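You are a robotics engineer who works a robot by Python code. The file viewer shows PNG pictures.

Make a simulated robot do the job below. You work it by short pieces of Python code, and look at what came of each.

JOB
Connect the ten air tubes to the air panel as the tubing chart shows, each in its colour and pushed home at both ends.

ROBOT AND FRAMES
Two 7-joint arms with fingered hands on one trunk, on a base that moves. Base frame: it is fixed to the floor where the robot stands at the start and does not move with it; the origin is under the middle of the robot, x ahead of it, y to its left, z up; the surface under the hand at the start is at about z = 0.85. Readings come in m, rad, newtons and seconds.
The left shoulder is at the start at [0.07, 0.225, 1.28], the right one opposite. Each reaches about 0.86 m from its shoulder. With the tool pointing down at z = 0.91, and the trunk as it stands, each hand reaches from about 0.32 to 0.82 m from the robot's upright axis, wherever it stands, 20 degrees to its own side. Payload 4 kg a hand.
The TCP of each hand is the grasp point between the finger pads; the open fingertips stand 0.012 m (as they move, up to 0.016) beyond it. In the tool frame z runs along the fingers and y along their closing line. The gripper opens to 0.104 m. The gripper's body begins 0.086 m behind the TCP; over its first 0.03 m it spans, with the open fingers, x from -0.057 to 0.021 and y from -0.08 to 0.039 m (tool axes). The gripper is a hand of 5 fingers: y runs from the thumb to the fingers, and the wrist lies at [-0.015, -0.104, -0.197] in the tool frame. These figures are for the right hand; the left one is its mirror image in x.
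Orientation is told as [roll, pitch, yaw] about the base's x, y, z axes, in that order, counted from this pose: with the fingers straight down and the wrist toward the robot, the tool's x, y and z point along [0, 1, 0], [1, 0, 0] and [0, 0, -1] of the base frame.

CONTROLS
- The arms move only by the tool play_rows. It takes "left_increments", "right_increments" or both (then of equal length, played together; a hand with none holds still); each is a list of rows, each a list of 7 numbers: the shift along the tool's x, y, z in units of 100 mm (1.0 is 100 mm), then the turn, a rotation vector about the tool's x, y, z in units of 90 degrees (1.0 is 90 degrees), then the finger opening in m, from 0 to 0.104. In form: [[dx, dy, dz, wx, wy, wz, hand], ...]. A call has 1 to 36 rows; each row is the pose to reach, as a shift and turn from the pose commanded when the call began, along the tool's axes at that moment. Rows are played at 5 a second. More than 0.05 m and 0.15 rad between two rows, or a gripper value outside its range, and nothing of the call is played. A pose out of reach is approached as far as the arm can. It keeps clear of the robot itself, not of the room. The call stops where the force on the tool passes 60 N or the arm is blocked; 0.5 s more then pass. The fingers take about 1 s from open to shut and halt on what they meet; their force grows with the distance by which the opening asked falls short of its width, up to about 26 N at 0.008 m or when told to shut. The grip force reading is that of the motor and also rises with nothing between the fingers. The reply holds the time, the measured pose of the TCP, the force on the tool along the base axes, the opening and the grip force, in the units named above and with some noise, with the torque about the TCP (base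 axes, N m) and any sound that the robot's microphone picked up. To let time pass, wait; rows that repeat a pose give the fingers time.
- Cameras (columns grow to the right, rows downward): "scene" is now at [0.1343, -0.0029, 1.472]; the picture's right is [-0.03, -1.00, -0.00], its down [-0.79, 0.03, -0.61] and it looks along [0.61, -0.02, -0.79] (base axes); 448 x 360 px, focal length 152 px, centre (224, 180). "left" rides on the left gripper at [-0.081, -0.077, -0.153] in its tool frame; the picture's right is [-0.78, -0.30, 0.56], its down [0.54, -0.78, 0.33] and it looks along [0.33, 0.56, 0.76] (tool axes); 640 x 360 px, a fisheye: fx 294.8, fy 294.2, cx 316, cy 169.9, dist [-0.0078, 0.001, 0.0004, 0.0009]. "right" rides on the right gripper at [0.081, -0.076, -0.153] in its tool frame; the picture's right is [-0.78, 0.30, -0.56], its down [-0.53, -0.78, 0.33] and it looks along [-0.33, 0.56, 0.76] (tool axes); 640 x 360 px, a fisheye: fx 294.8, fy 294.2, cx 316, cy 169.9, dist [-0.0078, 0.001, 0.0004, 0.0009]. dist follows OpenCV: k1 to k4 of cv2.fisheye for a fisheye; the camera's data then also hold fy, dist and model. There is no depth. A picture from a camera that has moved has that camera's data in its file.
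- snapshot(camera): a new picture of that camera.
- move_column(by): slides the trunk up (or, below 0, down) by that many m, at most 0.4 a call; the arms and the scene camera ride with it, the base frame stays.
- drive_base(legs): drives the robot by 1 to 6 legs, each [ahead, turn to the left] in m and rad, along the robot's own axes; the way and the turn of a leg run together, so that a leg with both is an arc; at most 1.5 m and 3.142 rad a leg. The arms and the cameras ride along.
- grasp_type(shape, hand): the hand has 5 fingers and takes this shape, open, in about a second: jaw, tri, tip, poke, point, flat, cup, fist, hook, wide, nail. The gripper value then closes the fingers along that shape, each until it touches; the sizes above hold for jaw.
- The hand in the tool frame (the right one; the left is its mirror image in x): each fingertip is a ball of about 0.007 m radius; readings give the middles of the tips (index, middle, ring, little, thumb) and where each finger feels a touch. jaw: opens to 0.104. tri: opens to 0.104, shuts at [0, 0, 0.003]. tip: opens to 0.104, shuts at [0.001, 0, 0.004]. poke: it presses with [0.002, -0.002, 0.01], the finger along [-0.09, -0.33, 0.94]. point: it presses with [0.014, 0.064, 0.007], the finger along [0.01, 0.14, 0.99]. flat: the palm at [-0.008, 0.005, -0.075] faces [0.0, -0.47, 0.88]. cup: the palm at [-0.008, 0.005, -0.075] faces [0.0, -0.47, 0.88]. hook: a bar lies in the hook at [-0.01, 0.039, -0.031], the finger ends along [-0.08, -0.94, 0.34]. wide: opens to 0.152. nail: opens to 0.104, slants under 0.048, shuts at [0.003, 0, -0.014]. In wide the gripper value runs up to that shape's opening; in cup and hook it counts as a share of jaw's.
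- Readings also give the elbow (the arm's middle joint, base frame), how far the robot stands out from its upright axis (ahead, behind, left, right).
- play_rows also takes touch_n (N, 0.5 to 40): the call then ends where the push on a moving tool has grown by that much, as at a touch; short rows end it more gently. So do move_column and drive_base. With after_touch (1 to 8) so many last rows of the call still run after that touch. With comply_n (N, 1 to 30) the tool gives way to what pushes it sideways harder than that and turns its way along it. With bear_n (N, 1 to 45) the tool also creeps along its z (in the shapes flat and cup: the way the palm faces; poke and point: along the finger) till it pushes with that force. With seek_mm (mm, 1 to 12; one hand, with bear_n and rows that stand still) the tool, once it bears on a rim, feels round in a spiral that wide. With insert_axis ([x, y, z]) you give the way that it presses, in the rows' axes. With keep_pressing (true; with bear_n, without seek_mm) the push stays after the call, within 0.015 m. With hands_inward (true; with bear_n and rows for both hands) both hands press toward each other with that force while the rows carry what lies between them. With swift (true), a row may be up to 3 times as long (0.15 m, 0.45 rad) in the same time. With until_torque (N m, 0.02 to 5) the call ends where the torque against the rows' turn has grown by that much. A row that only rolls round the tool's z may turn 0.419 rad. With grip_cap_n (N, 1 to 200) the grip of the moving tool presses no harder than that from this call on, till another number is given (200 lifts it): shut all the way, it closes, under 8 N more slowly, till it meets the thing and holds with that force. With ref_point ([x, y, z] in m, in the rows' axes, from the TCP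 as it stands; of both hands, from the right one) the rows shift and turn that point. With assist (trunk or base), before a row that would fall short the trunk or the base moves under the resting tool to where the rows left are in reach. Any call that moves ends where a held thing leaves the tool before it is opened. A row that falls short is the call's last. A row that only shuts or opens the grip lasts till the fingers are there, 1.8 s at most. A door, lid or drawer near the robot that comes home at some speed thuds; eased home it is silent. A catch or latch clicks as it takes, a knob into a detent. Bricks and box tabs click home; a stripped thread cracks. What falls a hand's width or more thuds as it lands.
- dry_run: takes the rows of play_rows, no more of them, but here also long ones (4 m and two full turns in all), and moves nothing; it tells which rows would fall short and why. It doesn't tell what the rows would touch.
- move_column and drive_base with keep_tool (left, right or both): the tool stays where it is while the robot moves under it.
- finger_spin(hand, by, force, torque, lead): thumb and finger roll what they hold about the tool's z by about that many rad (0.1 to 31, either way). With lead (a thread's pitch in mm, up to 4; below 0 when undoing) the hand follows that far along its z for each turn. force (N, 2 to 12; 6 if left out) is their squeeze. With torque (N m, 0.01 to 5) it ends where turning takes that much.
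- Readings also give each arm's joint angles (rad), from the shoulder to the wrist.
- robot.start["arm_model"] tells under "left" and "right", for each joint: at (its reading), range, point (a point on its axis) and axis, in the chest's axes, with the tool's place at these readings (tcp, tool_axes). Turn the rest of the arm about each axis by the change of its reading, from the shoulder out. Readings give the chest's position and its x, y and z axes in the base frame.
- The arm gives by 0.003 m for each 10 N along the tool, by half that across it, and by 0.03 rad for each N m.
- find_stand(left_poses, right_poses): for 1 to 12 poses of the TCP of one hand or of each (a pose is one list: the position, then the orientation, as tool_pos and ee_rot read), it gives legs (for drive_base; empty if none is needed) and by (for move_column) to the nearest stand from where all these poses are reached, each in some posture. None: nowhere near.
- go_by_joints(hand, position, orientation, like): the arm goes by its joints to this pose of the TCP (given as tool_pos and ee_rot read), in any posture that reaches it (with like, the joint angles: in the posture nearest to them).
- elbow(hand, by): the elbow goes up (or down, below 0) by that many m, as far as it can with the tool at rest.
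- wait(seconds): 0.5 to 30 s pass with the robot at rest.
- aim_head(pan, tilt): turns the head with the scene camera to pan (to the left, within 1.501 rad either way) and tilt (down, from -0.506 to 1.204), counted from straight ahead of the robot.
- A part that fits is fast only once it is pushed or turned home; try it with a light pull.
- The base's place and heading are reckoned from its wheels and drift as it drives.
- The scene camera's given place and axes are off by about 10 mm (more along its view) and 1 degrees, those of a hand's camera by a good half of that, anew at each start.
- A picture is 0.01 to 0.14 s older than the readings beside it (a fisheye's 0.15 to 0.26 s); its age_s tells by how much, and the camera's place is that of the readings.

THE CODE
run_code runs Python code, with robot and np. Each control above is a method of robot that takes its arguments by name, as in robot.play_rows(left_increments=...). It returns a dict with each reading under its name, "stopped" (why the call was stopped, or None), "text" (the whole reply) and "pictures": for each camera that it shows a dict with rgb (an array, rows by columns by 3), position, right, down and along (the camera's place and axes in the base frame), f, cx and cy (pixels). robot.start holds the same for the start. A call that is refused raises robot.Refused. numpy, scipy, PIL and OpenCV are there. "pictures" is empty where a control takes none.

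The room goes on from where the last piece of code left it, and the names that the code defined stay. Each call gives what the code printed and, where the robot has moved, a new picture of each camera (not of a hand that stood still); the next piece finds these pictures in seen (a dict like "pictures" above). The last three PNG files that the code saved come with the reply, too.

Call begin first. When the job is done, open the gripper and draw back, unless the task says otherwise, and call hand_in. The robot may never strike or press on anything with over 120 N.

Request:
begin()

```text
The code runs in /workdir/runs/start0.
time: 0.0
left_tool_pos: [0.6028, 0.0991, 1.2572]
left_ee_rot: [-0.001, 0.0, 0.002]
left_ft_force: [0.1, 0.0, -0.4]
left_ft_torque: [-0.01, -0.03, -0.01]
left_finger_gap: 0.1038
left_grasp_force: 0.0
left_shape: jaw
left_fingertips: [[-0.0065, 0.0583, 0.0038], [0.0111, 0.0588, 0.0041], [0.0278, 0.0598, 0.0005], [0.0427, 0.0574, -0.0192], [-0.0005, -0.0591, 0.0022]]
left_joint angles: [1.815, 0.522, -1.374, 1.599, 1.225, -1.571, 1.044]
left_elbow: [0.3564, 0.3717, 1.3536]
right_tool_pos: [0.4943, -0.2882, 1.29]
right_ee_rot: [0.0, 0.0, 0.0]
right_ft_force: [-0.1, 0.7, 0.3]
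right_ft_torque: [-0.02, -0.02, 0.0]
right_finger_gap: 0.1037
right_grasp_force: 0.1
right_shape: jaw
right_fingertips: [[0.0059, 0.0577, 0.0034], [-0.0105, 0.0585, 0.0038], [-0.0277, 0.0589, 0.0002], [-0.0428, 0.0568, -0.0193], [0.0007, -0.058, 0.0023]]
right_joint angles: [1.449, 0.969, -0.674, 1.962, -1.88, 1.916, -2.393]
right_elbow: [0.2672, -0.4878, 1.2702]
trunk travel left (down, up): [-0.775, 0.165]
robot x, y, heading: [0.0015, -0.0, -0.001]
stands out: [0.679, 0.27, 0.444, 0.571]
chest position: [-0.0005, 0.0002, 1.2795]
chest axes: [[1.0, 0.0, -0.0002], [0.0, 1.0, 0.0001], [0.0002, -0.0001, 1.0]]
head pan, tilt: [-0.035, 0.913]
at 0 s; pictures: scene, right, left
```

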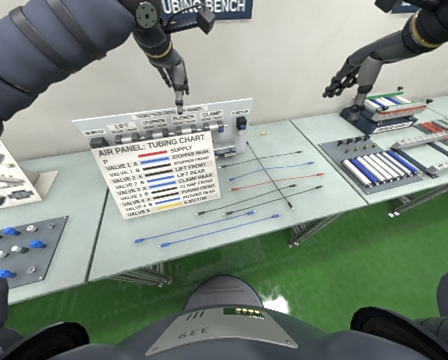

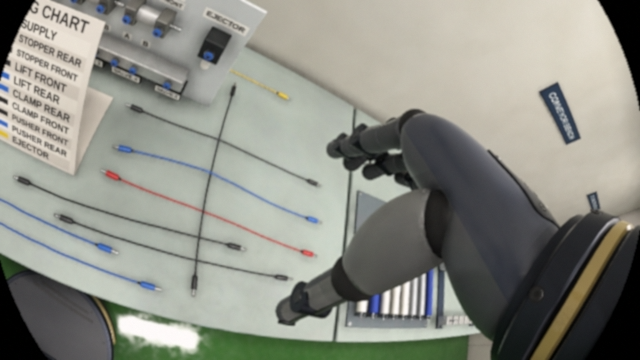

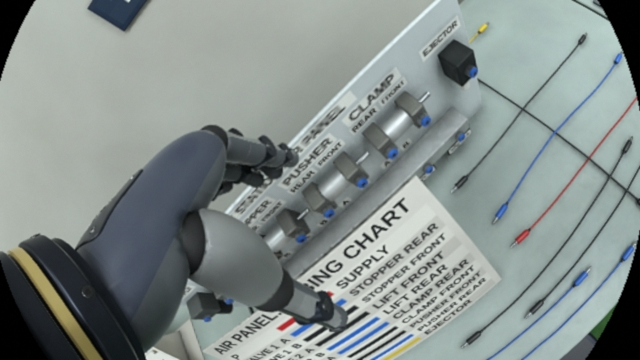

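```python
import cv2, os, json
from PIL import Image
print(os.getcwd())
print(robot.start.keys())
for k,v in robot.start['pictures'].items():
    print(k,{a:(b if a!='rgb' else b.shape) for a,b in v.items()})
print(robot.start['arm_model'])
def up(img,s=3,name='a.png',crop=None):
    if crop is not None:
        x0,y0,x1,y1=crop; img=img[y0:y1,x0:x1]
    im=cv2.resize(img,None,fx=s,fy=s,interpolation=cv2.INTER_CUBIC)
    Image.fromarray(im).save(name)
up(robot.start['pictures']['scene']['rgb'],3,'s.png')
up(robot.start['pictures']['left']['rgb'],2,'l.png')
up(robot.start['pictures']['right']['rgb'],2,'r.png')
import time
```

```text
/workdir/runs/start0
dict_keys(['stopped', 'text', 'time', 'left_tool_pos', 'left_ee_rot', 'left_ft_force', 'left_ft_torque', 'left_finger_gap', 'left_grasp_force', 'left_shape', 'left_fingertips', 'left_joint angles', 'left_elbow', 'right_tool_pos', 'right_ee_rot', 'right_ft_force', 'right_ft_torque', 'right_finger_gap', 'right_grasp_force', 'right_shape', 'right_fingertips', 'right_joint angles', 'right_elbow', 'trunk travel left (down, up)', 'robot x, y, heading', 'stands out', 'chest position', 'chest axes', 'head pan, tilt', 'pictures', 'arm_model'])
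scene {'position': array([ 0.1343, -0.0029,  1.472 ]), 'right': array([-3.450e-02, -9.994e-01, -1.000e-04]), 'down': array([-0.7914,  0.0273, -0.6107]), 'along': array([ 0.6103, -0.021 , -0.7919]), 'f': 151.5, 'cx': 224.0, 'cy': 180.0, 'age_s': 0.035, 'rgb': (360, 448, 3)}
right {'position': array([ 0.4176, -0.2088,  1.4428]), 'right': array([ 0.2959, -0.776 ,  0.557 ]), 'down': array([-0.7783, -0.5339, -0.3305]), 'along': array([ 0.5538, -0.3357, -0.762 ]), 'f': 294.8, 'cx': 316.0, 'cy': 169.9, 'fy': 294.2, 'dist': array([-0.0078,  0.001 ,  0.0004,  0.0009]), 'model': 'fisheye', 'age_s': 0.219, 'rgb': (360, 640, 3)}
left {'position': array([0.5269, 0.0191, 1.4087]), 'right': array([-0.2961, -0.7765, -0.5562]), 'down': array([-0.7772,  0.5343, -0.3322]), 'along': array([ 0.5552,  0.3339, -0.7617]), 'f': 294.8, 'cx': 316.0, 'cy': 169.9, 'fy': 294.2, 'dist': array([-0.0078,  0.001 ,  0.0004,  0.0009]), 'model': 'fisheye', 'age_s': 0.211, 'rgb': (360, 640, 3)}
{'left': {'at': [1.81567, 0.52255, -1.37375, 1.59907, 1.22557, -1.56992, 1.04353], 'range': [[-1.15192, 2.96706], [-0.40143, 2.56563], [-2.56563, 2.56563], [0.03491, 2.51327], [-2.86234, 2.86234], [-2.00713, 2.00713], [-3.00197, 3.00197]], 'point': [[0.0697, 0.1551, 0.0001], [0.0697, 0.2251, 0.0001], [0.153, 0.2745, 0.0209], [0.3557, 0.3728, 0.0756], [0.4128, 0.2966, 0.11], [0.4978, 0.1146, 0.1738], [0.5309, 0.1146, 0.1299]], 'axis': [[0.0, -1.0, 0.0001], [-0.2426, 0.0001, 0.9701], [-0.8407, -0.4991, -0.2102], [0.3327, -0.1697, -0.9276], [-0.4034, 0.8635, -0.3026], [-0.6895, -0.5043, -0.5199], [-0.6019, -0.0003, 0.7986]], 'slides': [False, False, False, False, False, False, False], 'tcp': [0.6023, 0.0996, -0.0234], 'tool_axes': [[-0.0012, 1.0, -0.0005], [1.0, 0.0012, 0.0001], [0.0001, -0.0005, -1.0]]}, 'right': {'at':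 [1.44862, 0.96866, -0.67387, 1.9614, -1.87989, 1.91707, -2.39267], 'range': [[-1.15192, 2.96706], [-0.40143, 2.56563], [-2.56563, 2.56563], [0.03491, 2.51327], [-2.86234, 2.86234], [-2.00713, 2.00713], [-3.00197, 3.00197]], 'point': [[0.0697, -0.1549, 0.0001], [0.0697, -0.2249, 0.0001], [0.1254, -0.3065, -0.0067], [0.2674, -0.4898, -0.0083], [0.3167, -0.4388, 0.0638], [0.3896, -0.3037, 0.2083], [0.4227, -0.3038, 0.1644]], 'axis': [[0.0, -1.0, 0.0001], [-0.1216, -0.0001, -0.9926], [0.5622, -0.8241, -0.0688], [-0.5633, -0.4426, 0.6977], [0.3458, 0.6407, 0.6855], [-0.5435, 0.7323, -0.4103], [0.6021, -0.0004, -0.7984]], 'slides': [False, False, False, False, False, False, False], 'tcp': [0.4941, -0.2888, 0.0111], 'tool_axes': [[0.0002, 1.0, -0.0004], [1.0, -0.0002, 0.0004], [0.0004, -0.0004, -1.0]]}}
at 0 s; pictures: s.png, l.png, r.png
```

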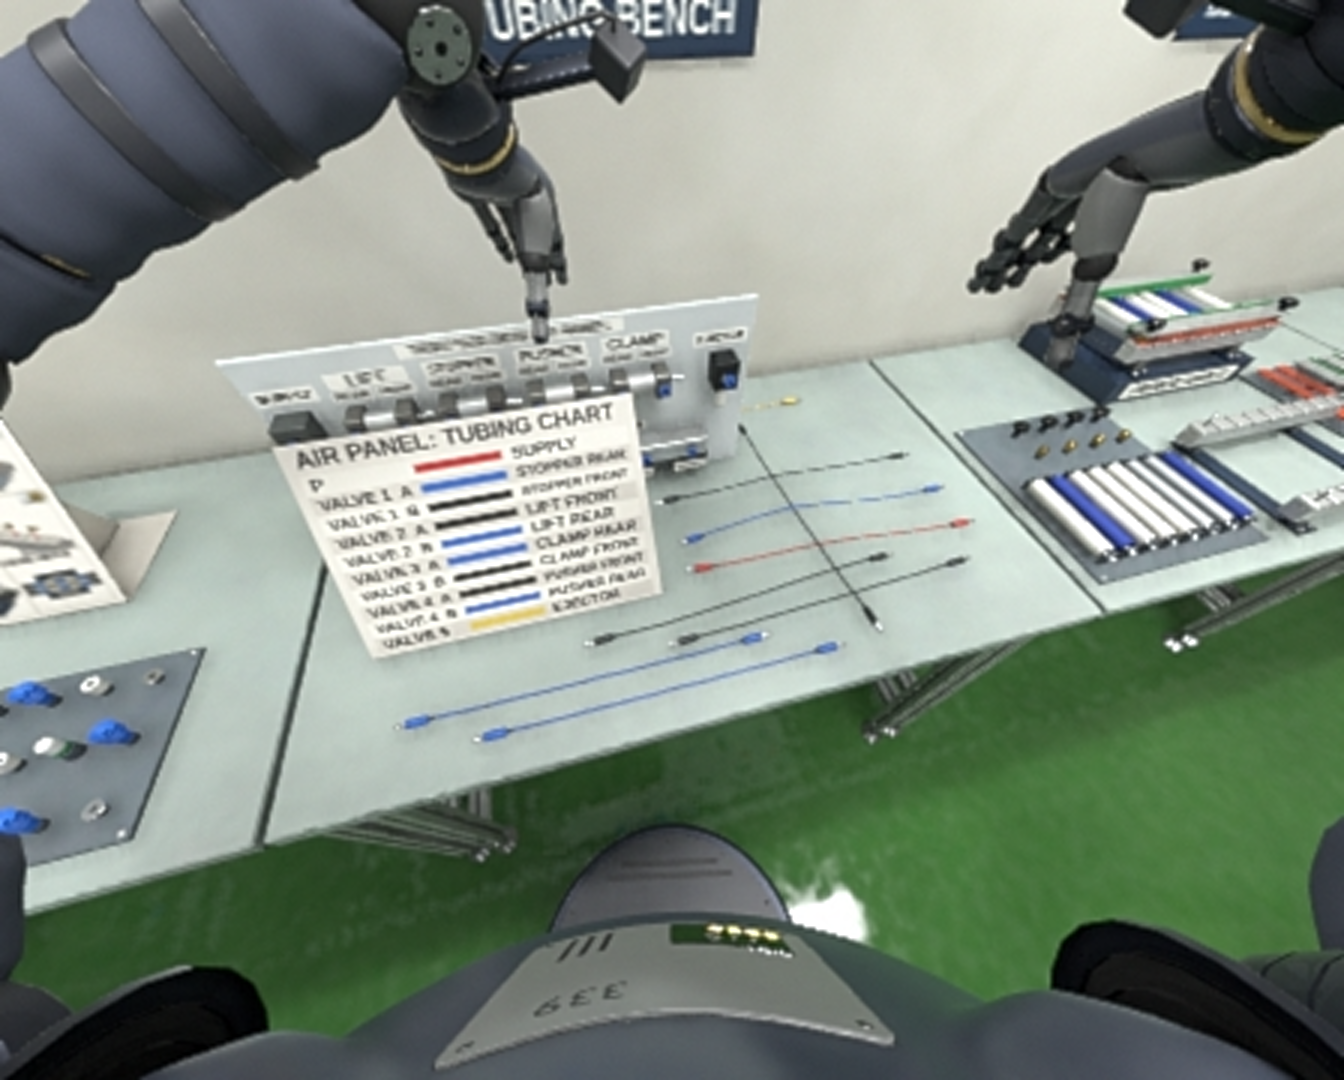

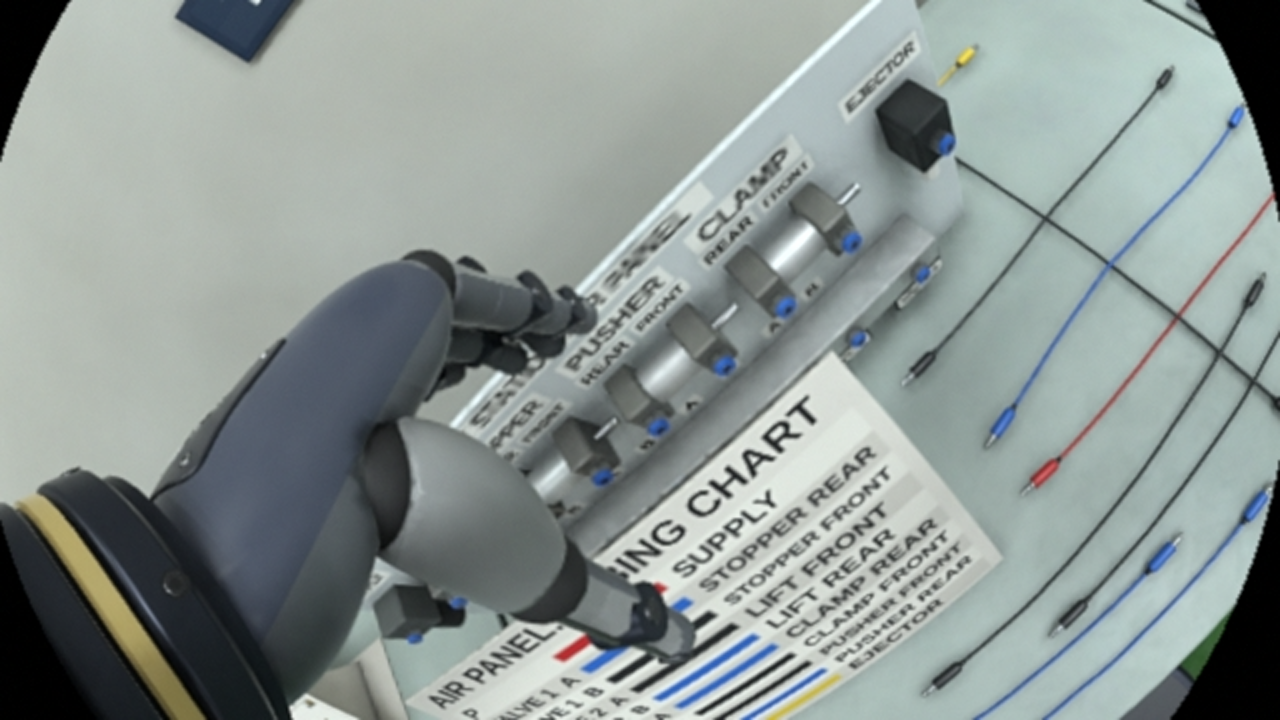

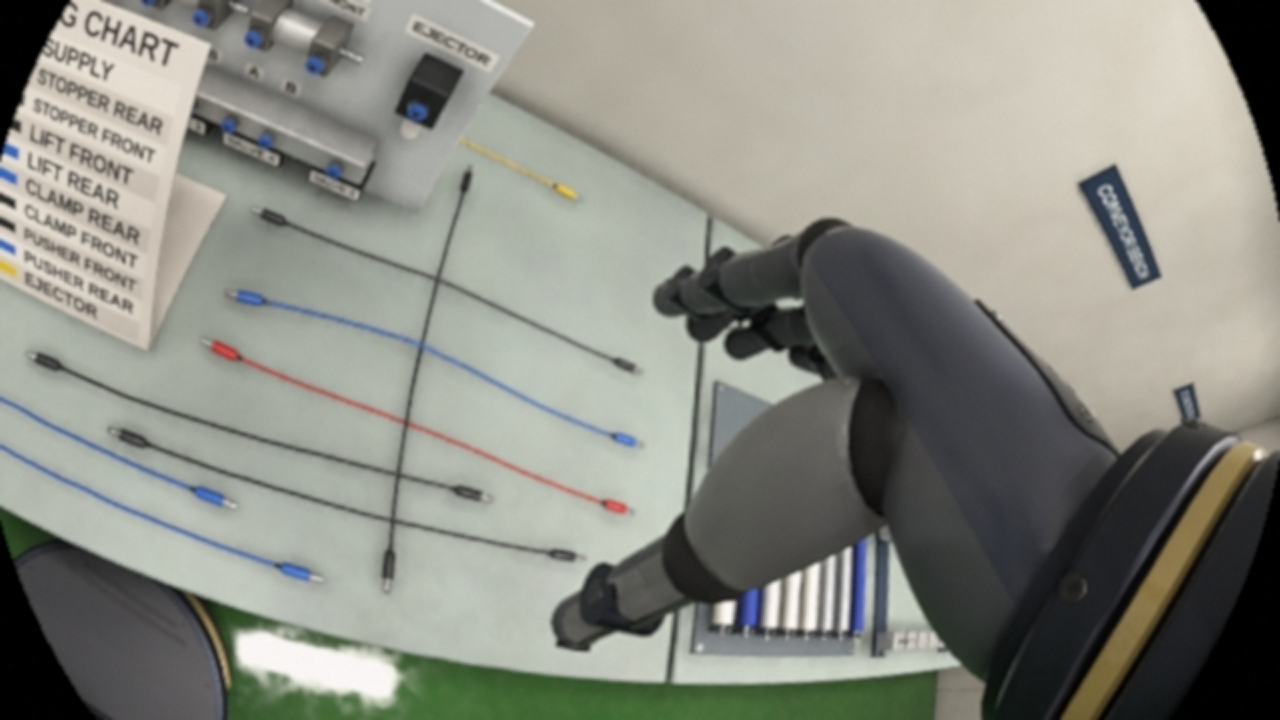

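```python
from scipy.spatial.transform import Rotation as Rot
np.set_printoptions(precision=4,suppress=True,linewidth=160)
R0=np.array([[0,1,0],[1,0,0],[0,0,-1]],float).T
def rpy2R(r): return Rot.from_euler('xyz',r).as_matrix()@R0
def R2rpy(R): return Rot.from_matrix(R@R0.T).as_euler('xyz')
def ray(p,u,v):
    if p.get('model')=='fisheye':
        x=(u-p['cx'])/p['f']; y=(v-p['cy'])/p['fy']; td=np.hypot(x,y); th=td; k=p['dist']
        for _ in range(8): th=td/(1+k[0]*th**2+k[1]*th**4+k[2]*th**6+k[3]*th**8)
        s=np.sin(th)/max(td,1e-9); d=np.array([x*s,y*s,np.cos(th)])
    else:
        d=np.array([(u-p['cx'])/p['f'],(v-p['cy'])/p['f'],1.]); d/=np.linalg.norm(d)
    M=np.array([p['right'],p['down'],p['along']]).T
    return np.array(p['position']),M@d
def proj(p,X):
    X=np.asarray(X,float); M=np.array([p['right'],p['down'],p['along']])
    d=(X-p['position'])@M.T
    if p.get('model')=='fisheye':
        r=np.hypot(d[...,0],d[...,1]); th=np.arctan2(r,d[...,2]); k=p['dist']
        td=th*(1+k[0]*th**2+k[1]*th**4+k[2]*th**6+k[3]*th**8)/np.maximum(r,1e-9)
        return np.stack([p['cx']+p['f']*d[...,0]*td,p['cy']+p['fy']*d[...,1]*td],-1)
    return np.stack([p['cx']+p['f']*d[...,0]/d[...,2],p['cy']+p['f']*d[...,1]/d[...,2]],-1)
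def onz(p,u,v,z=0.85):
    o,d=ray(p,u,v); return o+d*(z-o[2])/d[2]
def tri(obs):
    A=np.zeros((3,3));b=np.zeros(3)
    for p,u,v in obs:
        o,d=ray(p,u,v); M=np.eye(3)-np.outer(d,d); A+=M; b+=M@o
    X=np.linalg.solve(A,b)
    return X,[np.round(proj(p,X)-[u,v],1) for p,u,v in obs]
P0=robot.start['pictures']; S,L,R_=P0['scene'],P0['left'],P0['right']
for n,(u,v) in dict(edgeL=(262,843),edgeR=(1105,612),backR=(872,362),chartBL=(376,657),chartBR=(662,592),panelBR=(737,460),yel=(790,401),blue1=(415,722),blue1b=(752,638)).items():
    print(n,onz(S,u/3,v/3))
print('ejector',tri([(L,945/2,143/2),(R_,416/2,110/2),(S,729/3,381/3)]))
print('clampF',tri([(L,851/2,241/2),(R_,315/2,65/2),(S,664/3,390/3)]))
print('clampR',tri([(L,785/2,307/2),(R_,254/2,39/2)]))
print('v5',tri([(L,922/2,273/2),(R_,334/2,171/2)]))
print('chartTR',tri([(L,835/2,352/2),(R_,211/2,42/2),(S,632/3,393/3)]))
print('chartBR',tri([(L,1003/2,558/2),(R_,148/2,349/2),(S,662/3,592/3)]))
print('red',tri([(L,1045/2,472/2),(R_,224/2,350/2),(S,703/3,567/3)]))
print('yel',tri([(L,965/2,57/2),(R_,566/2,191/2),(S,790/3,401/3)]))
print('panelTR',tri([(R_,533/2,22/2),(S,758/3,295/3)]))
print('chartback',onz(R_,226/2,195/2))
```

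```text
edgeL [0.1933 0.4634 0.85  ]
edgeR [ 0.4507 -0.6809  0.85  ]
backR [ 1.1527 -0.5334  0.85  ]
chartBL [0.4155 0.4145 0.85  ]
chartBR [0.51   0.0001 0.85  ]
panelBR [ 0.8111 -0.1562  0.85  ]
yel [ 1.0012 -0.2998  0.85  ]
blue1 [0.3221 0.3302 0.85  ]
blue1b [ 0.4263 -0.1315  0.85  ]
ejector (array([ 0.7728, -0.1121,  1.0533]), [array([ 1.5, -1.1]), array([0.4, 0.3]), array([-0.8,  0.1])])
clampF (array([ 0.7509, -0.0098,  1.0531]), [array([ 1.2, -1.9]), array([-0.5, -0.3]), array([-0.4,  0.3])])
clampR (array([0.7407, 0.0579, 1.0463]), [array([-0.2, -1.2]), array([-0.8,  0.5])])
v5 (array([ 0.7661, -0.0546,  0.9114]), [array([0.1, 0.3]), array([ 0.2, -0.2])])
chartTR (array([0.6607, 0.0357, 1.113 ]), [array([ 2.1, -3.3]), array([-1.1,  1.2]), array([-0.9, -0.2])])
chartBR (array([0.5133, 0.005 , 0.8448]), [array([ 2.1, -0.6]), array([ 0.6, -0. ]), array([-1., -0.])])
red (array([ 0.5604, -0.0647,  0.8432]), [array([ 1.8, -0.3]), array([ 0.9, -0. ]), array([-0.9,  0. ])])
yel (array([ 1.0047, -0.2971,  0.8451]), [array([ 1.3, -0.2]), array([ 0.9, -0.6]), array([-0.6,  0.3])])
panelTR (array([ 0.8226, -0.1526,  1.1639]), [array([-0.1,  0.6]), array([-0.1, -0.2])])
chartback [0.699  0.0449 0.85  ]
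at 0 s; pictures: none, as the robot has not moved
```

```python
ST={'last':robot.start}
def upd(r):
    if r is not None and 'right_tool_pos' in r: ST['last']=r
    return r
def pose(h):
    r=ST['last']; return np.array(r[h+'_tool_pos'],float),rpy2R(r[h+'_ee_rot'])
GR={'left':0.104,'right':0.104}
def mkrows(h,wps,step=0.03,astep=0.1,grip=None,start=None,hold=0):
    p0,Ra=pose(h) if start is None else start
    rows=[]; pp,Rp=p0,Ra
    g=GR[h] if grip is None else grip
    for p,R in wps:
        p=pp if p is None else np.asarray(p,float); R=Rp if R is None else R
        rv=Rot.from_matrix(Rp.T@R).as_rotvec()
        n=max(1,int(np.ceil(max(np.linalg.norm(p-pp)/step,np.linalg.norm(rv)/astep))))
        for i in range(1,n+1):
            pi=pp+(p-pp)*i/n; Ri=Rp@Rot.from_rotvec(rv*i/n).as_matrix()
            rows.append(list(Ra.T@(pi-p0)*10)+list(Rot.from_matrix(Ra.T@Ri).as_rotvec()/(np.pi/2))+[g])
        pp,Rp=p,R
    rows+= [rows[-1]]*hold
    return [[float(x) for x in r] for r in rows]
def brief(r,h):
    print(h,'t',r.get('time'),'pos',np.array(r[h+'_tool_pos']),'rot',np.array(r[h+'_ee_rot']),'F',r[h+'_ft_force'],'gap',r[h+'_finger_gap'],'gf',r[h+'_grasp_force'],'stop',r['stopped'])
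def move(h,p=None,R=None,step=0.03,astep=0.1,grip=None,wps=None,hold=0,quiet=False,**kw):
    if grip is not None: GR[h]=grip
    wps=[(p,R)] if wps is None else wps
    rows=mkrows(h,wps,step,astep,hold=hold)
    if len(rows)>36: raise Exception('too many rows %d'%len(rows))
    r=upd(robot.play_rows(**{h+'_increments':rows},**kw))
    if not quiet: brief(r,h)
    return r
def dry(h,p=None,R=None,wps=None,step=0.045,astep=0.14):
    rows=mkrows(h,[(p,R)] if wps is None else wps,step,astep)
    r=robot.dry_run(**{h+'_increments':rows}); print(r['text']); return r
def snap(c):
    r=robot.snapshot(camera=c); return r['pictures'][c]
def Rz(a): return Rot.from_euler('z',a).as_matrix()
dry('right',[0.62,-0.22,1.22],rpy2R([0,0,1.5]))
dry('left',[0.55,0.55,1.25],rpy2R([0,0,-1.0]))
```

```text
right hand would fall short: row 5, 6, 7, 8, 9, 10, 11 (row 5: joint 7 at its end (1 is at the shoulder); short by 0.01 m and 0.087 rad; another posture of the arm reaches the last pose; with assist the robot looks for a place from which the rows are in reach)
right fingertips at the last pose, as now bent (base frame): [[0.618, -0.162, 1.218], [0.635, -0.163, 1.217], [0.652, -0.164, 1.221], [0.667, -0.167, 1.24], [0.616, -0.28, 1.219]]
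every row is in reach
left fingertips at the last pose, as now bent (base frame): [[0.576, 0.499, 1.246], [0.591, 0.507, 1.245], [0.606, 0.515, 1.249], [0.617, 0.526, 1.268], [0.518, 0.6, 1.248]]
at 0 s; pictures: scene
```

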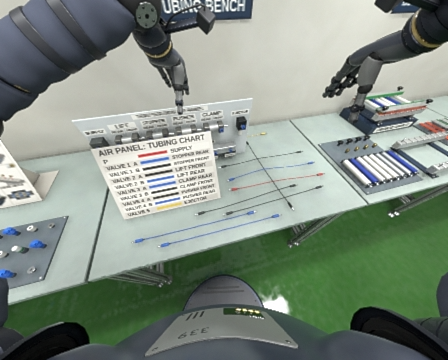

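```python
r=move('left',[0.55,0.55,1.27],rpy2R([0,0,-0.7]))
print(r['text'])
pl1=snap('left'); up(pl1['rgb'],2,'l.png')
```

```text
left t 3.9 pos [0.5501 0.5514 1.2694] rot [ 0.003 -0.002 -0.7  ] F [-0.8, 0.5, -0.4] gap 0.1037 gf 0.1 stop None
time: 3.9
left_tool_pos: [0.5501, 0.5514, 1.2694]
left_ee_rot: [0.003, -0.002, -0.7]
left_ft_force: [-0.8, 0.5, -0.4]
left_ft_torque: [-0.03, 0.02, 0.01]
left_finger_gap: 0.1037
left_grasp_force: 0.1
left_shape: jaw
left_fingertips: [[-0.0065, 0.0583, 0.0038], [0.0111, 0.0588, 0.0041], [0.0278, 0.0598, 0.0005], [0.0427, 0.0574, -0.0192], [-0.0005, -0.0591, 0.0022]]
left_joint angles: [1.819, 1.098, -1.19, 0.791, 1.768, -1.702, -0.899]
left_elbow: [0.2274, 0.5103, 1.3209]
right_tool_pos: [0.4944, -0.2884, 1.2899]
right_ee_rot: [0.0, 0.0, 0.0]
right_ft_force: [0.0, 0.5, 0.5]
right_ft_torque: [0.0, 0.01, 0.0]
right_finger_gap: 0.1037
right_grasp_force: 0.1
right_shape: jaw
right_fingertips: [[0.0059, 0.0577, 0.0034], [-0.0105, 0.0585, 0.0038], [-0.0277, 0.0589, 0.0002], [-0.0428, 0.0568, -0.0193], [0.0007, -0.058, 0.0023]]
right_joint angles: [1.47, 0.97, -0.689, 1.953, -1.871, 1.915, -2.393]
right_elbow: [0.2706, -0.4908, 1.273]
left joints allow a turn about the tool's z of: [0.349, -2.967]
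trunk travel left (down, up): [-0.775, 0.165]
robot x, y, heading: [0.0015, -0.0, -0.001]
stands out: [0.631, 0.27, 0.687, 0.571]
chest position: [0.0002, -0.0004, 1.2756]
chest axes: [[1.0, 0.0, 0.0], [0.0, 1.0, 0.0001], [0.0, -0.0001, 1.0]]
head pan, tilt: [-0.035, 0.913]
at 4 s; pictures: scene, left, l.png
```

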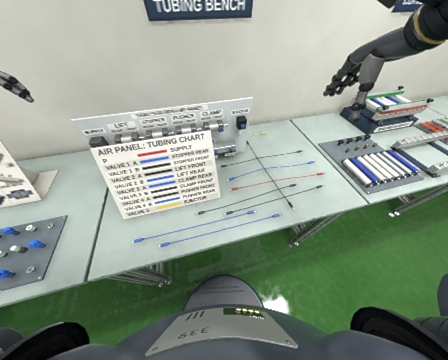

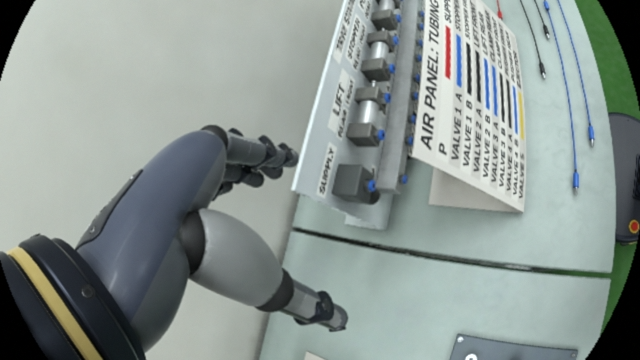

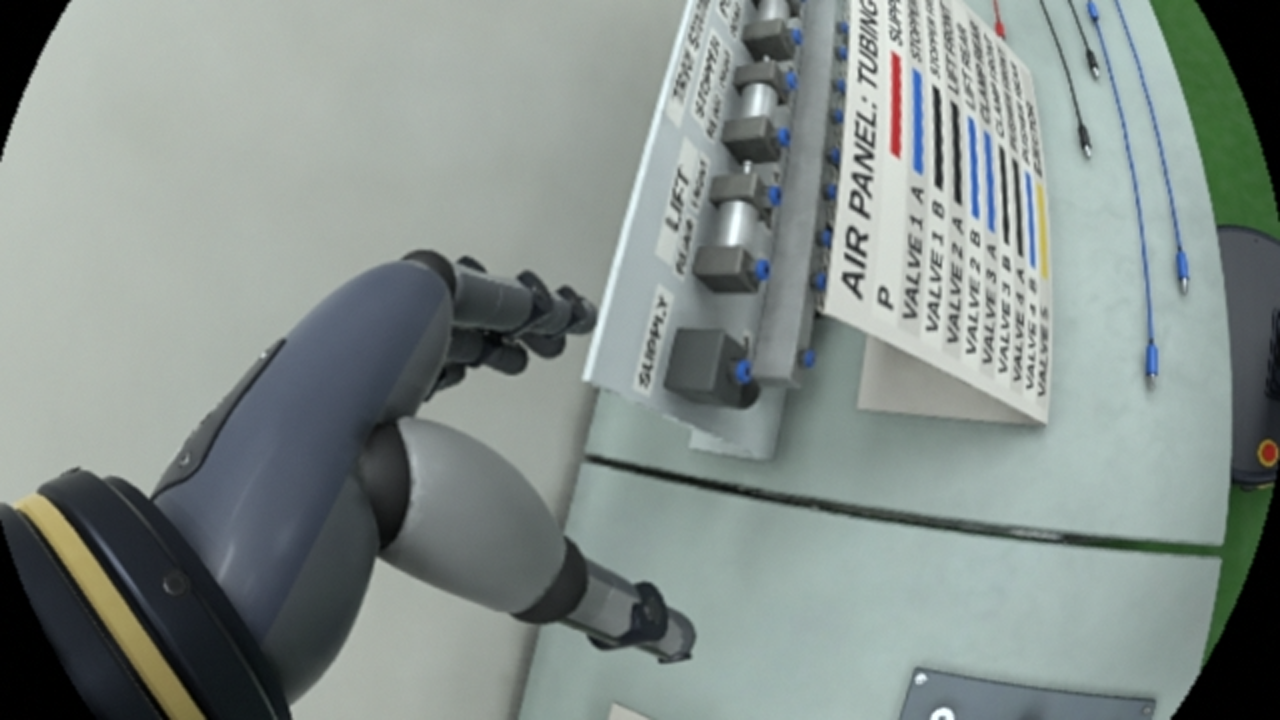

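```python
AM=robot.start['arm_model']
def fk(h,q,allpts=False):
    m=AM[h]; Rr=np.eye(3); t=np.zeros(3); pts=[]; axs=[]
    for i in range(7):
        a=np.array(m['axis'][i]); a=a/np.linalg.norm(a); p=np.array(m['point'][i])
        pts.append(Rr@p+t); axs.append(Rr@a)
        Ri=Rot.from_rotvec(a*(q[i]-m['at'][i])).as_matrix()
        t=Rr@(p-Ri@p)+t; Rr=Rr@Ri
    P=Rr@np.array(m['tcp'])+t; Rt=Rr@np.array(m['tool_axes']).T
    return (P,Rt,np.array(pts),np.array(axs)) if allpts else (P,Rt)
def chest():
    r=ST['last']; return np.array(r['chest position']),np.array(r['chest axes']).T
for h in ('left','right'):
    P,Rt=fk(h,ST['last'][h+'_joint angles']); c,C=chest(); print(C@P+c,R2rpy(C@Rt),pose(h)[0])
def ik(h,p,R,q0,ch=None,it=80,margin=0.05,center=0.0):
    c,C=chest() if ch is None else ch
    pt=C.T@(np.asarray(p)-c); Rt=C.T@R; q=np.array(q0,float); rg=np.array(AM[h]['range']); mid=rg.mean(1); hw=(rg[:,1]-rg[:,0])/2
    for k in range(it):
        P,Rq,pts,axs=fk(h,q,True)
        e=np.r_[pt-P,0.3*Rot.from_matrix(Rt@Rq.T).as_rotvec()]
        J=np.r_[np.cross(axs,P-pts).T,0.3*axs.T]
        Jp=J.T@np.linalg.inv(J@J.T+1e-4*np.eye(6))
        dq=Jp@e
        if center and k<it-10: dq+=(np.eye(7)-Jp@J)@(-center*((q-mid)/hw)**3)
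        elif np.linalg.norm(e)<2e-4: break
        q=np.clip(q+dq*min(1,0.4/max(abs(dq).max(),1e-9)),rg[:,0]+margin,rg[:,1]-margin)
    return q,np.linalg.norm(e)
r=move('left',[0.70,0.25,1.36],rpy2R([0,0,-0.5]))
pl2=snap('left'); up(pl2['rgb'],2,'l.png')
```

```text
[0.5497 0.5508 1.2692] [ 0.0031 -0.0027 -0.7013] [0.5501 0.5514 1.2694]
[ 0.4945 -0.2891  1.2907] [-0.0002 -0.0014  0.0008] [ 0.4944 -0.2884  1.2899]
left t 6.8 pos [0.7    0.2488 1.3591] rot [-0.004  0.004 -0.497] F [0.4, 0.6, 0.6] gap 0.1037 gf 0.0 stop None
at 7 s; pictures: scene, left, l.png
```

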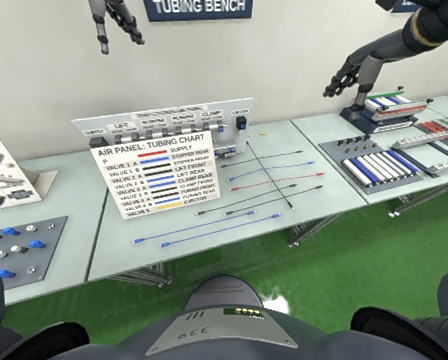

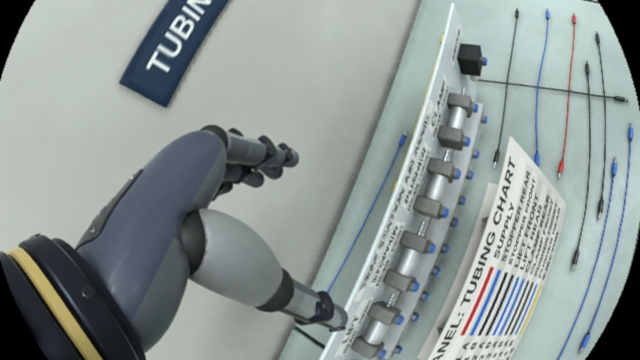

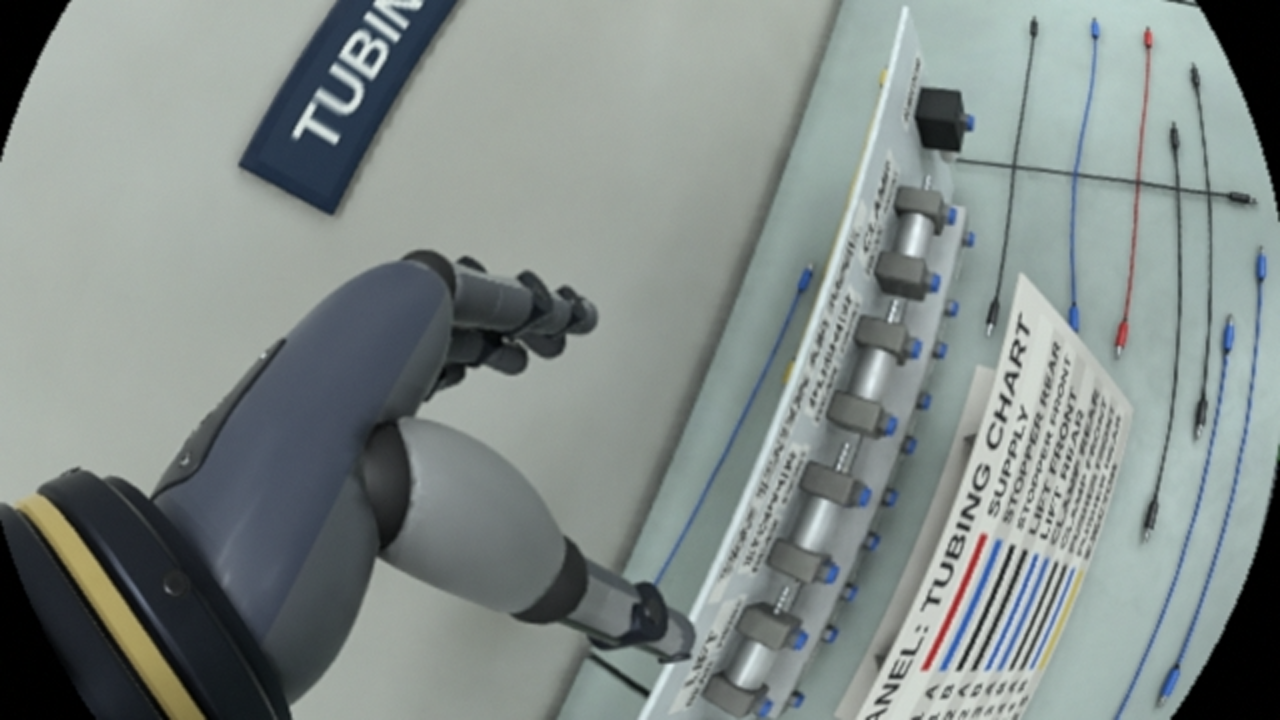

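```python
TH=np.radians(12.7)
def B(X): return Rz(-TH)@np.asarray(X)
def T2(*obs): 
    X,e=tri([(p,u/2,v/2) for p,u,v in obs]); return B(X),e
print('blue behind',B(onz(pl2,805/2,278/2)),B(onz(pl2,657/2,580/2)))
print('yellow',B(onz(pl2,790/2,372/2)),B(onz(pl2,884/2,78/2)))
print('back edge',B(onz(pl2,740/2,300/2)),B(onz(pl2,620/2,580/2)),B(onz(pl1,586/2,455/2)))
print('front edge',B(onz(pl1,1222/2,545/2)),B(onz(S,1105/3,612/3)))
print('ejector',T2((L,945,143),(R_,416,110),(pl2,970,122)))
print('clampF',T2((L,851,241),(R_,315,65),(pl2,952,216)))
print('v5',T2((L,922,273),(R_,334,171),(pl2,969,239)))
print('liftR',T2((pl1,762,270),(pl2,765,708)))
print('liftF',T2((pl1,775,195),(pl2,800,639)))
print('supply',T2((pl1,744,371),(L,457,602)))
print('P',T2((pl1,809,358),(pl2,797,699),(L,415,637)))
print('panelTR',T2((R_,533,22),(pl2,905,8)))
print('panelTL',T2((pl1,585,378),(S,217*2/3,361*2/3)))
print('chartTL',T2((pl1,826,314),(S,272*2/3,448*2/3),(L,405,706)))
print('chartTR',T2((L,835,352),(R_,211,42),(pl2,1021,274)))
print('chartBL',T2((pl1,1047,424),(S,376*2/3,657*2/3)))
print('chartBR',T2((L,1003,558),(R_,148,349),(pl2,1133,405)))
print('foot L',B(onz(pl1,859/2,408/2)),'foot R',B(onz(R_,226/2,195/2)),B(onz(pl2,977/2,366/2)))
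print('panel foot',B(onz(pl1,772/2,459/2)),B(onz(pl1,690/2,447/2)))
for n,(u,v) in dict(k1a=(270,216),k1b=(625,366),b1a=(250,298),b1b=(625,439),ra=(224,350),rb=(616,507),k2a=(46,360),k2b=(468,492),k3a=(132,438),k3b=(562,555),k4a=(389,566),k4b=(467,181),b2b=(209,495),b3b=(295,571)).items():
    print(n,B(onz(R_,u/2,v/2)))
```

```text
blue behind [ 0.9532 -0.1669  0.85  ] [0.9854 0.2674 0.85  ]
yellow [ 0.9271 -0.0417  0.85  ] [ 0.93   -0.5153  0.85  ]
back edge [ 1.0342 -0.117   0.85  ] [1.0365 0.2943 0.85  ] [1.029  0.4038 0.85  ]
front edge [0.3144 0.4056 0.85  ] [ 0.29   -0.7634  0.85  ]
ejector (array([ 0.7335, -0.2797,  1.0519]), [array([-0.3, -2.1]), array([ 1.2, -0.6]), array([1.5, 2.5])])
clampF (array([ 0.7334, -0.1751,  1.051 ]), [array([ 0.3, -2.5]), array([ 0.3, -0.4]), array([1. , 2.3])])
v5 (array([ 0.7368, -0.2239,  0.9149]), [array([ 0.1, -1.8]), array([ 1.6, -1.2]), array([1.8, 2.9])])
liftR (array([0.7302, 0.257 , 1.0636]), [array([-0.9,  0.1]), array([0.9, 0.1])])
liftF (array([0.7304, 0.1922, 1.0639]), [array([-1.4,  0.2]), array([1.4, 0.1])])
supply (array([0.7581, 0.3192, 1.0087]), [array([-1.1, -0.4]), array([0.5, 0.7])])
P (array([0.7064, 0.2898, 1.0576]), [array([-11.5, -21.3]), array([-10.7,  26.6]), array([19.2, -0.8])])
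panelTR (array([ 0.7881, -0.3316,  1.1534]), [array([ 0.7, -0.4]), array([0.4, 0.7])])
panelTL (array([0.772 , 0.3759, 1.1668]), [array([2.3, 2.1]), array([ 0.2, -1. ])])
chartTL (array([0.6505, 0.3149, 1.1176]), [array([3.2, 3. ]), array([ 0.7, -1.2]), array([-0.2, -0.1])])
chartTR (array([ 0.6574, -0.1085,  1.1091]), [array([-1.1, -3.8]), array([-0.5,  0.6]), array([1.5, 1.7])])
chartBL (array([0.5033, 0.311 , 0.8469]), [array([2.1, 2.4]), array([ 1.1, -1.3])])
chartBR (array([ 0.5065, -0.1093,  0.8472]), [array([ 1.2, -3. ]), array([ 1.8, -2.2]), array([2.5, 4.2])])
foot L [0.6995 0.3069 0.85  ] foot R [ 0.6918 -0.1099  0.85  ] [ 0.7063 -0.11    0.85  ]
panel foot [0.7833 0.3698 0.85  ] [0.8839 0.3707 0.85  ]
k1a [ 0.6891 -0.1697  0.85  ]
k1b [ 0.6838 -0.6399  0.85  ]
b1a [ 0.5916 -0.1901  0.85  ]
b1b [ 0.5884 -0.654   0.85  ]
ra [ 0.5297 -0.1858  0.85  ]
rb [ 0.5018 -0.6539  0.85  ]
k2a [ 0.4463 -0.0034  0.85  ]
k2b [ 0.4744 -0.4729  0.85  ]
k3a [ 0.4132 -0.126   0.85  ]
k3b [ 0.4318 -0.5929  0.85  ]
k4a [ 0.3782 -0.4073  0.85  ]
k4b [ 0.8466 -0.3717  0.85  ]
b2b [ 0.3906 -0.2185  0.85  ]
b3b [ 0.3479 -0.3177  0.85  ]
at 7 s; pictures: none, as the robot has not moved
```

```python
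r=move('left',[0.45,0.35,1.40],rpy2R([0,0,-0.5]))
r=upd(robot.aim_head(pan=0.9,tilt=0.8)); ps1=snap('scene'); up(ps1['rgb'],3,'s1.png')
r=upd(robot.aim_head(pan=-0.6,tilt=0.8)); ps2=snap('scene'); up(ps2['rgb'],3,'s2.png')
r=upd(robot.aim_head(pan=0.2,tilt=0.7)); ps3=snap('scene'); up(ps3['rgb'],6,'s3.png',crop=(110,110,330,280))
```

```text
left t 9.3 pos [0.4519 0.3507 1.3994] rot [ 0.001 -0.004 -0.503] F [0.3, -0.5, 0.4] gap 0.1037 gf 0.0 stop None
at 14 s; pictures: scene, left, s1.png, s2.png, s3.png
```

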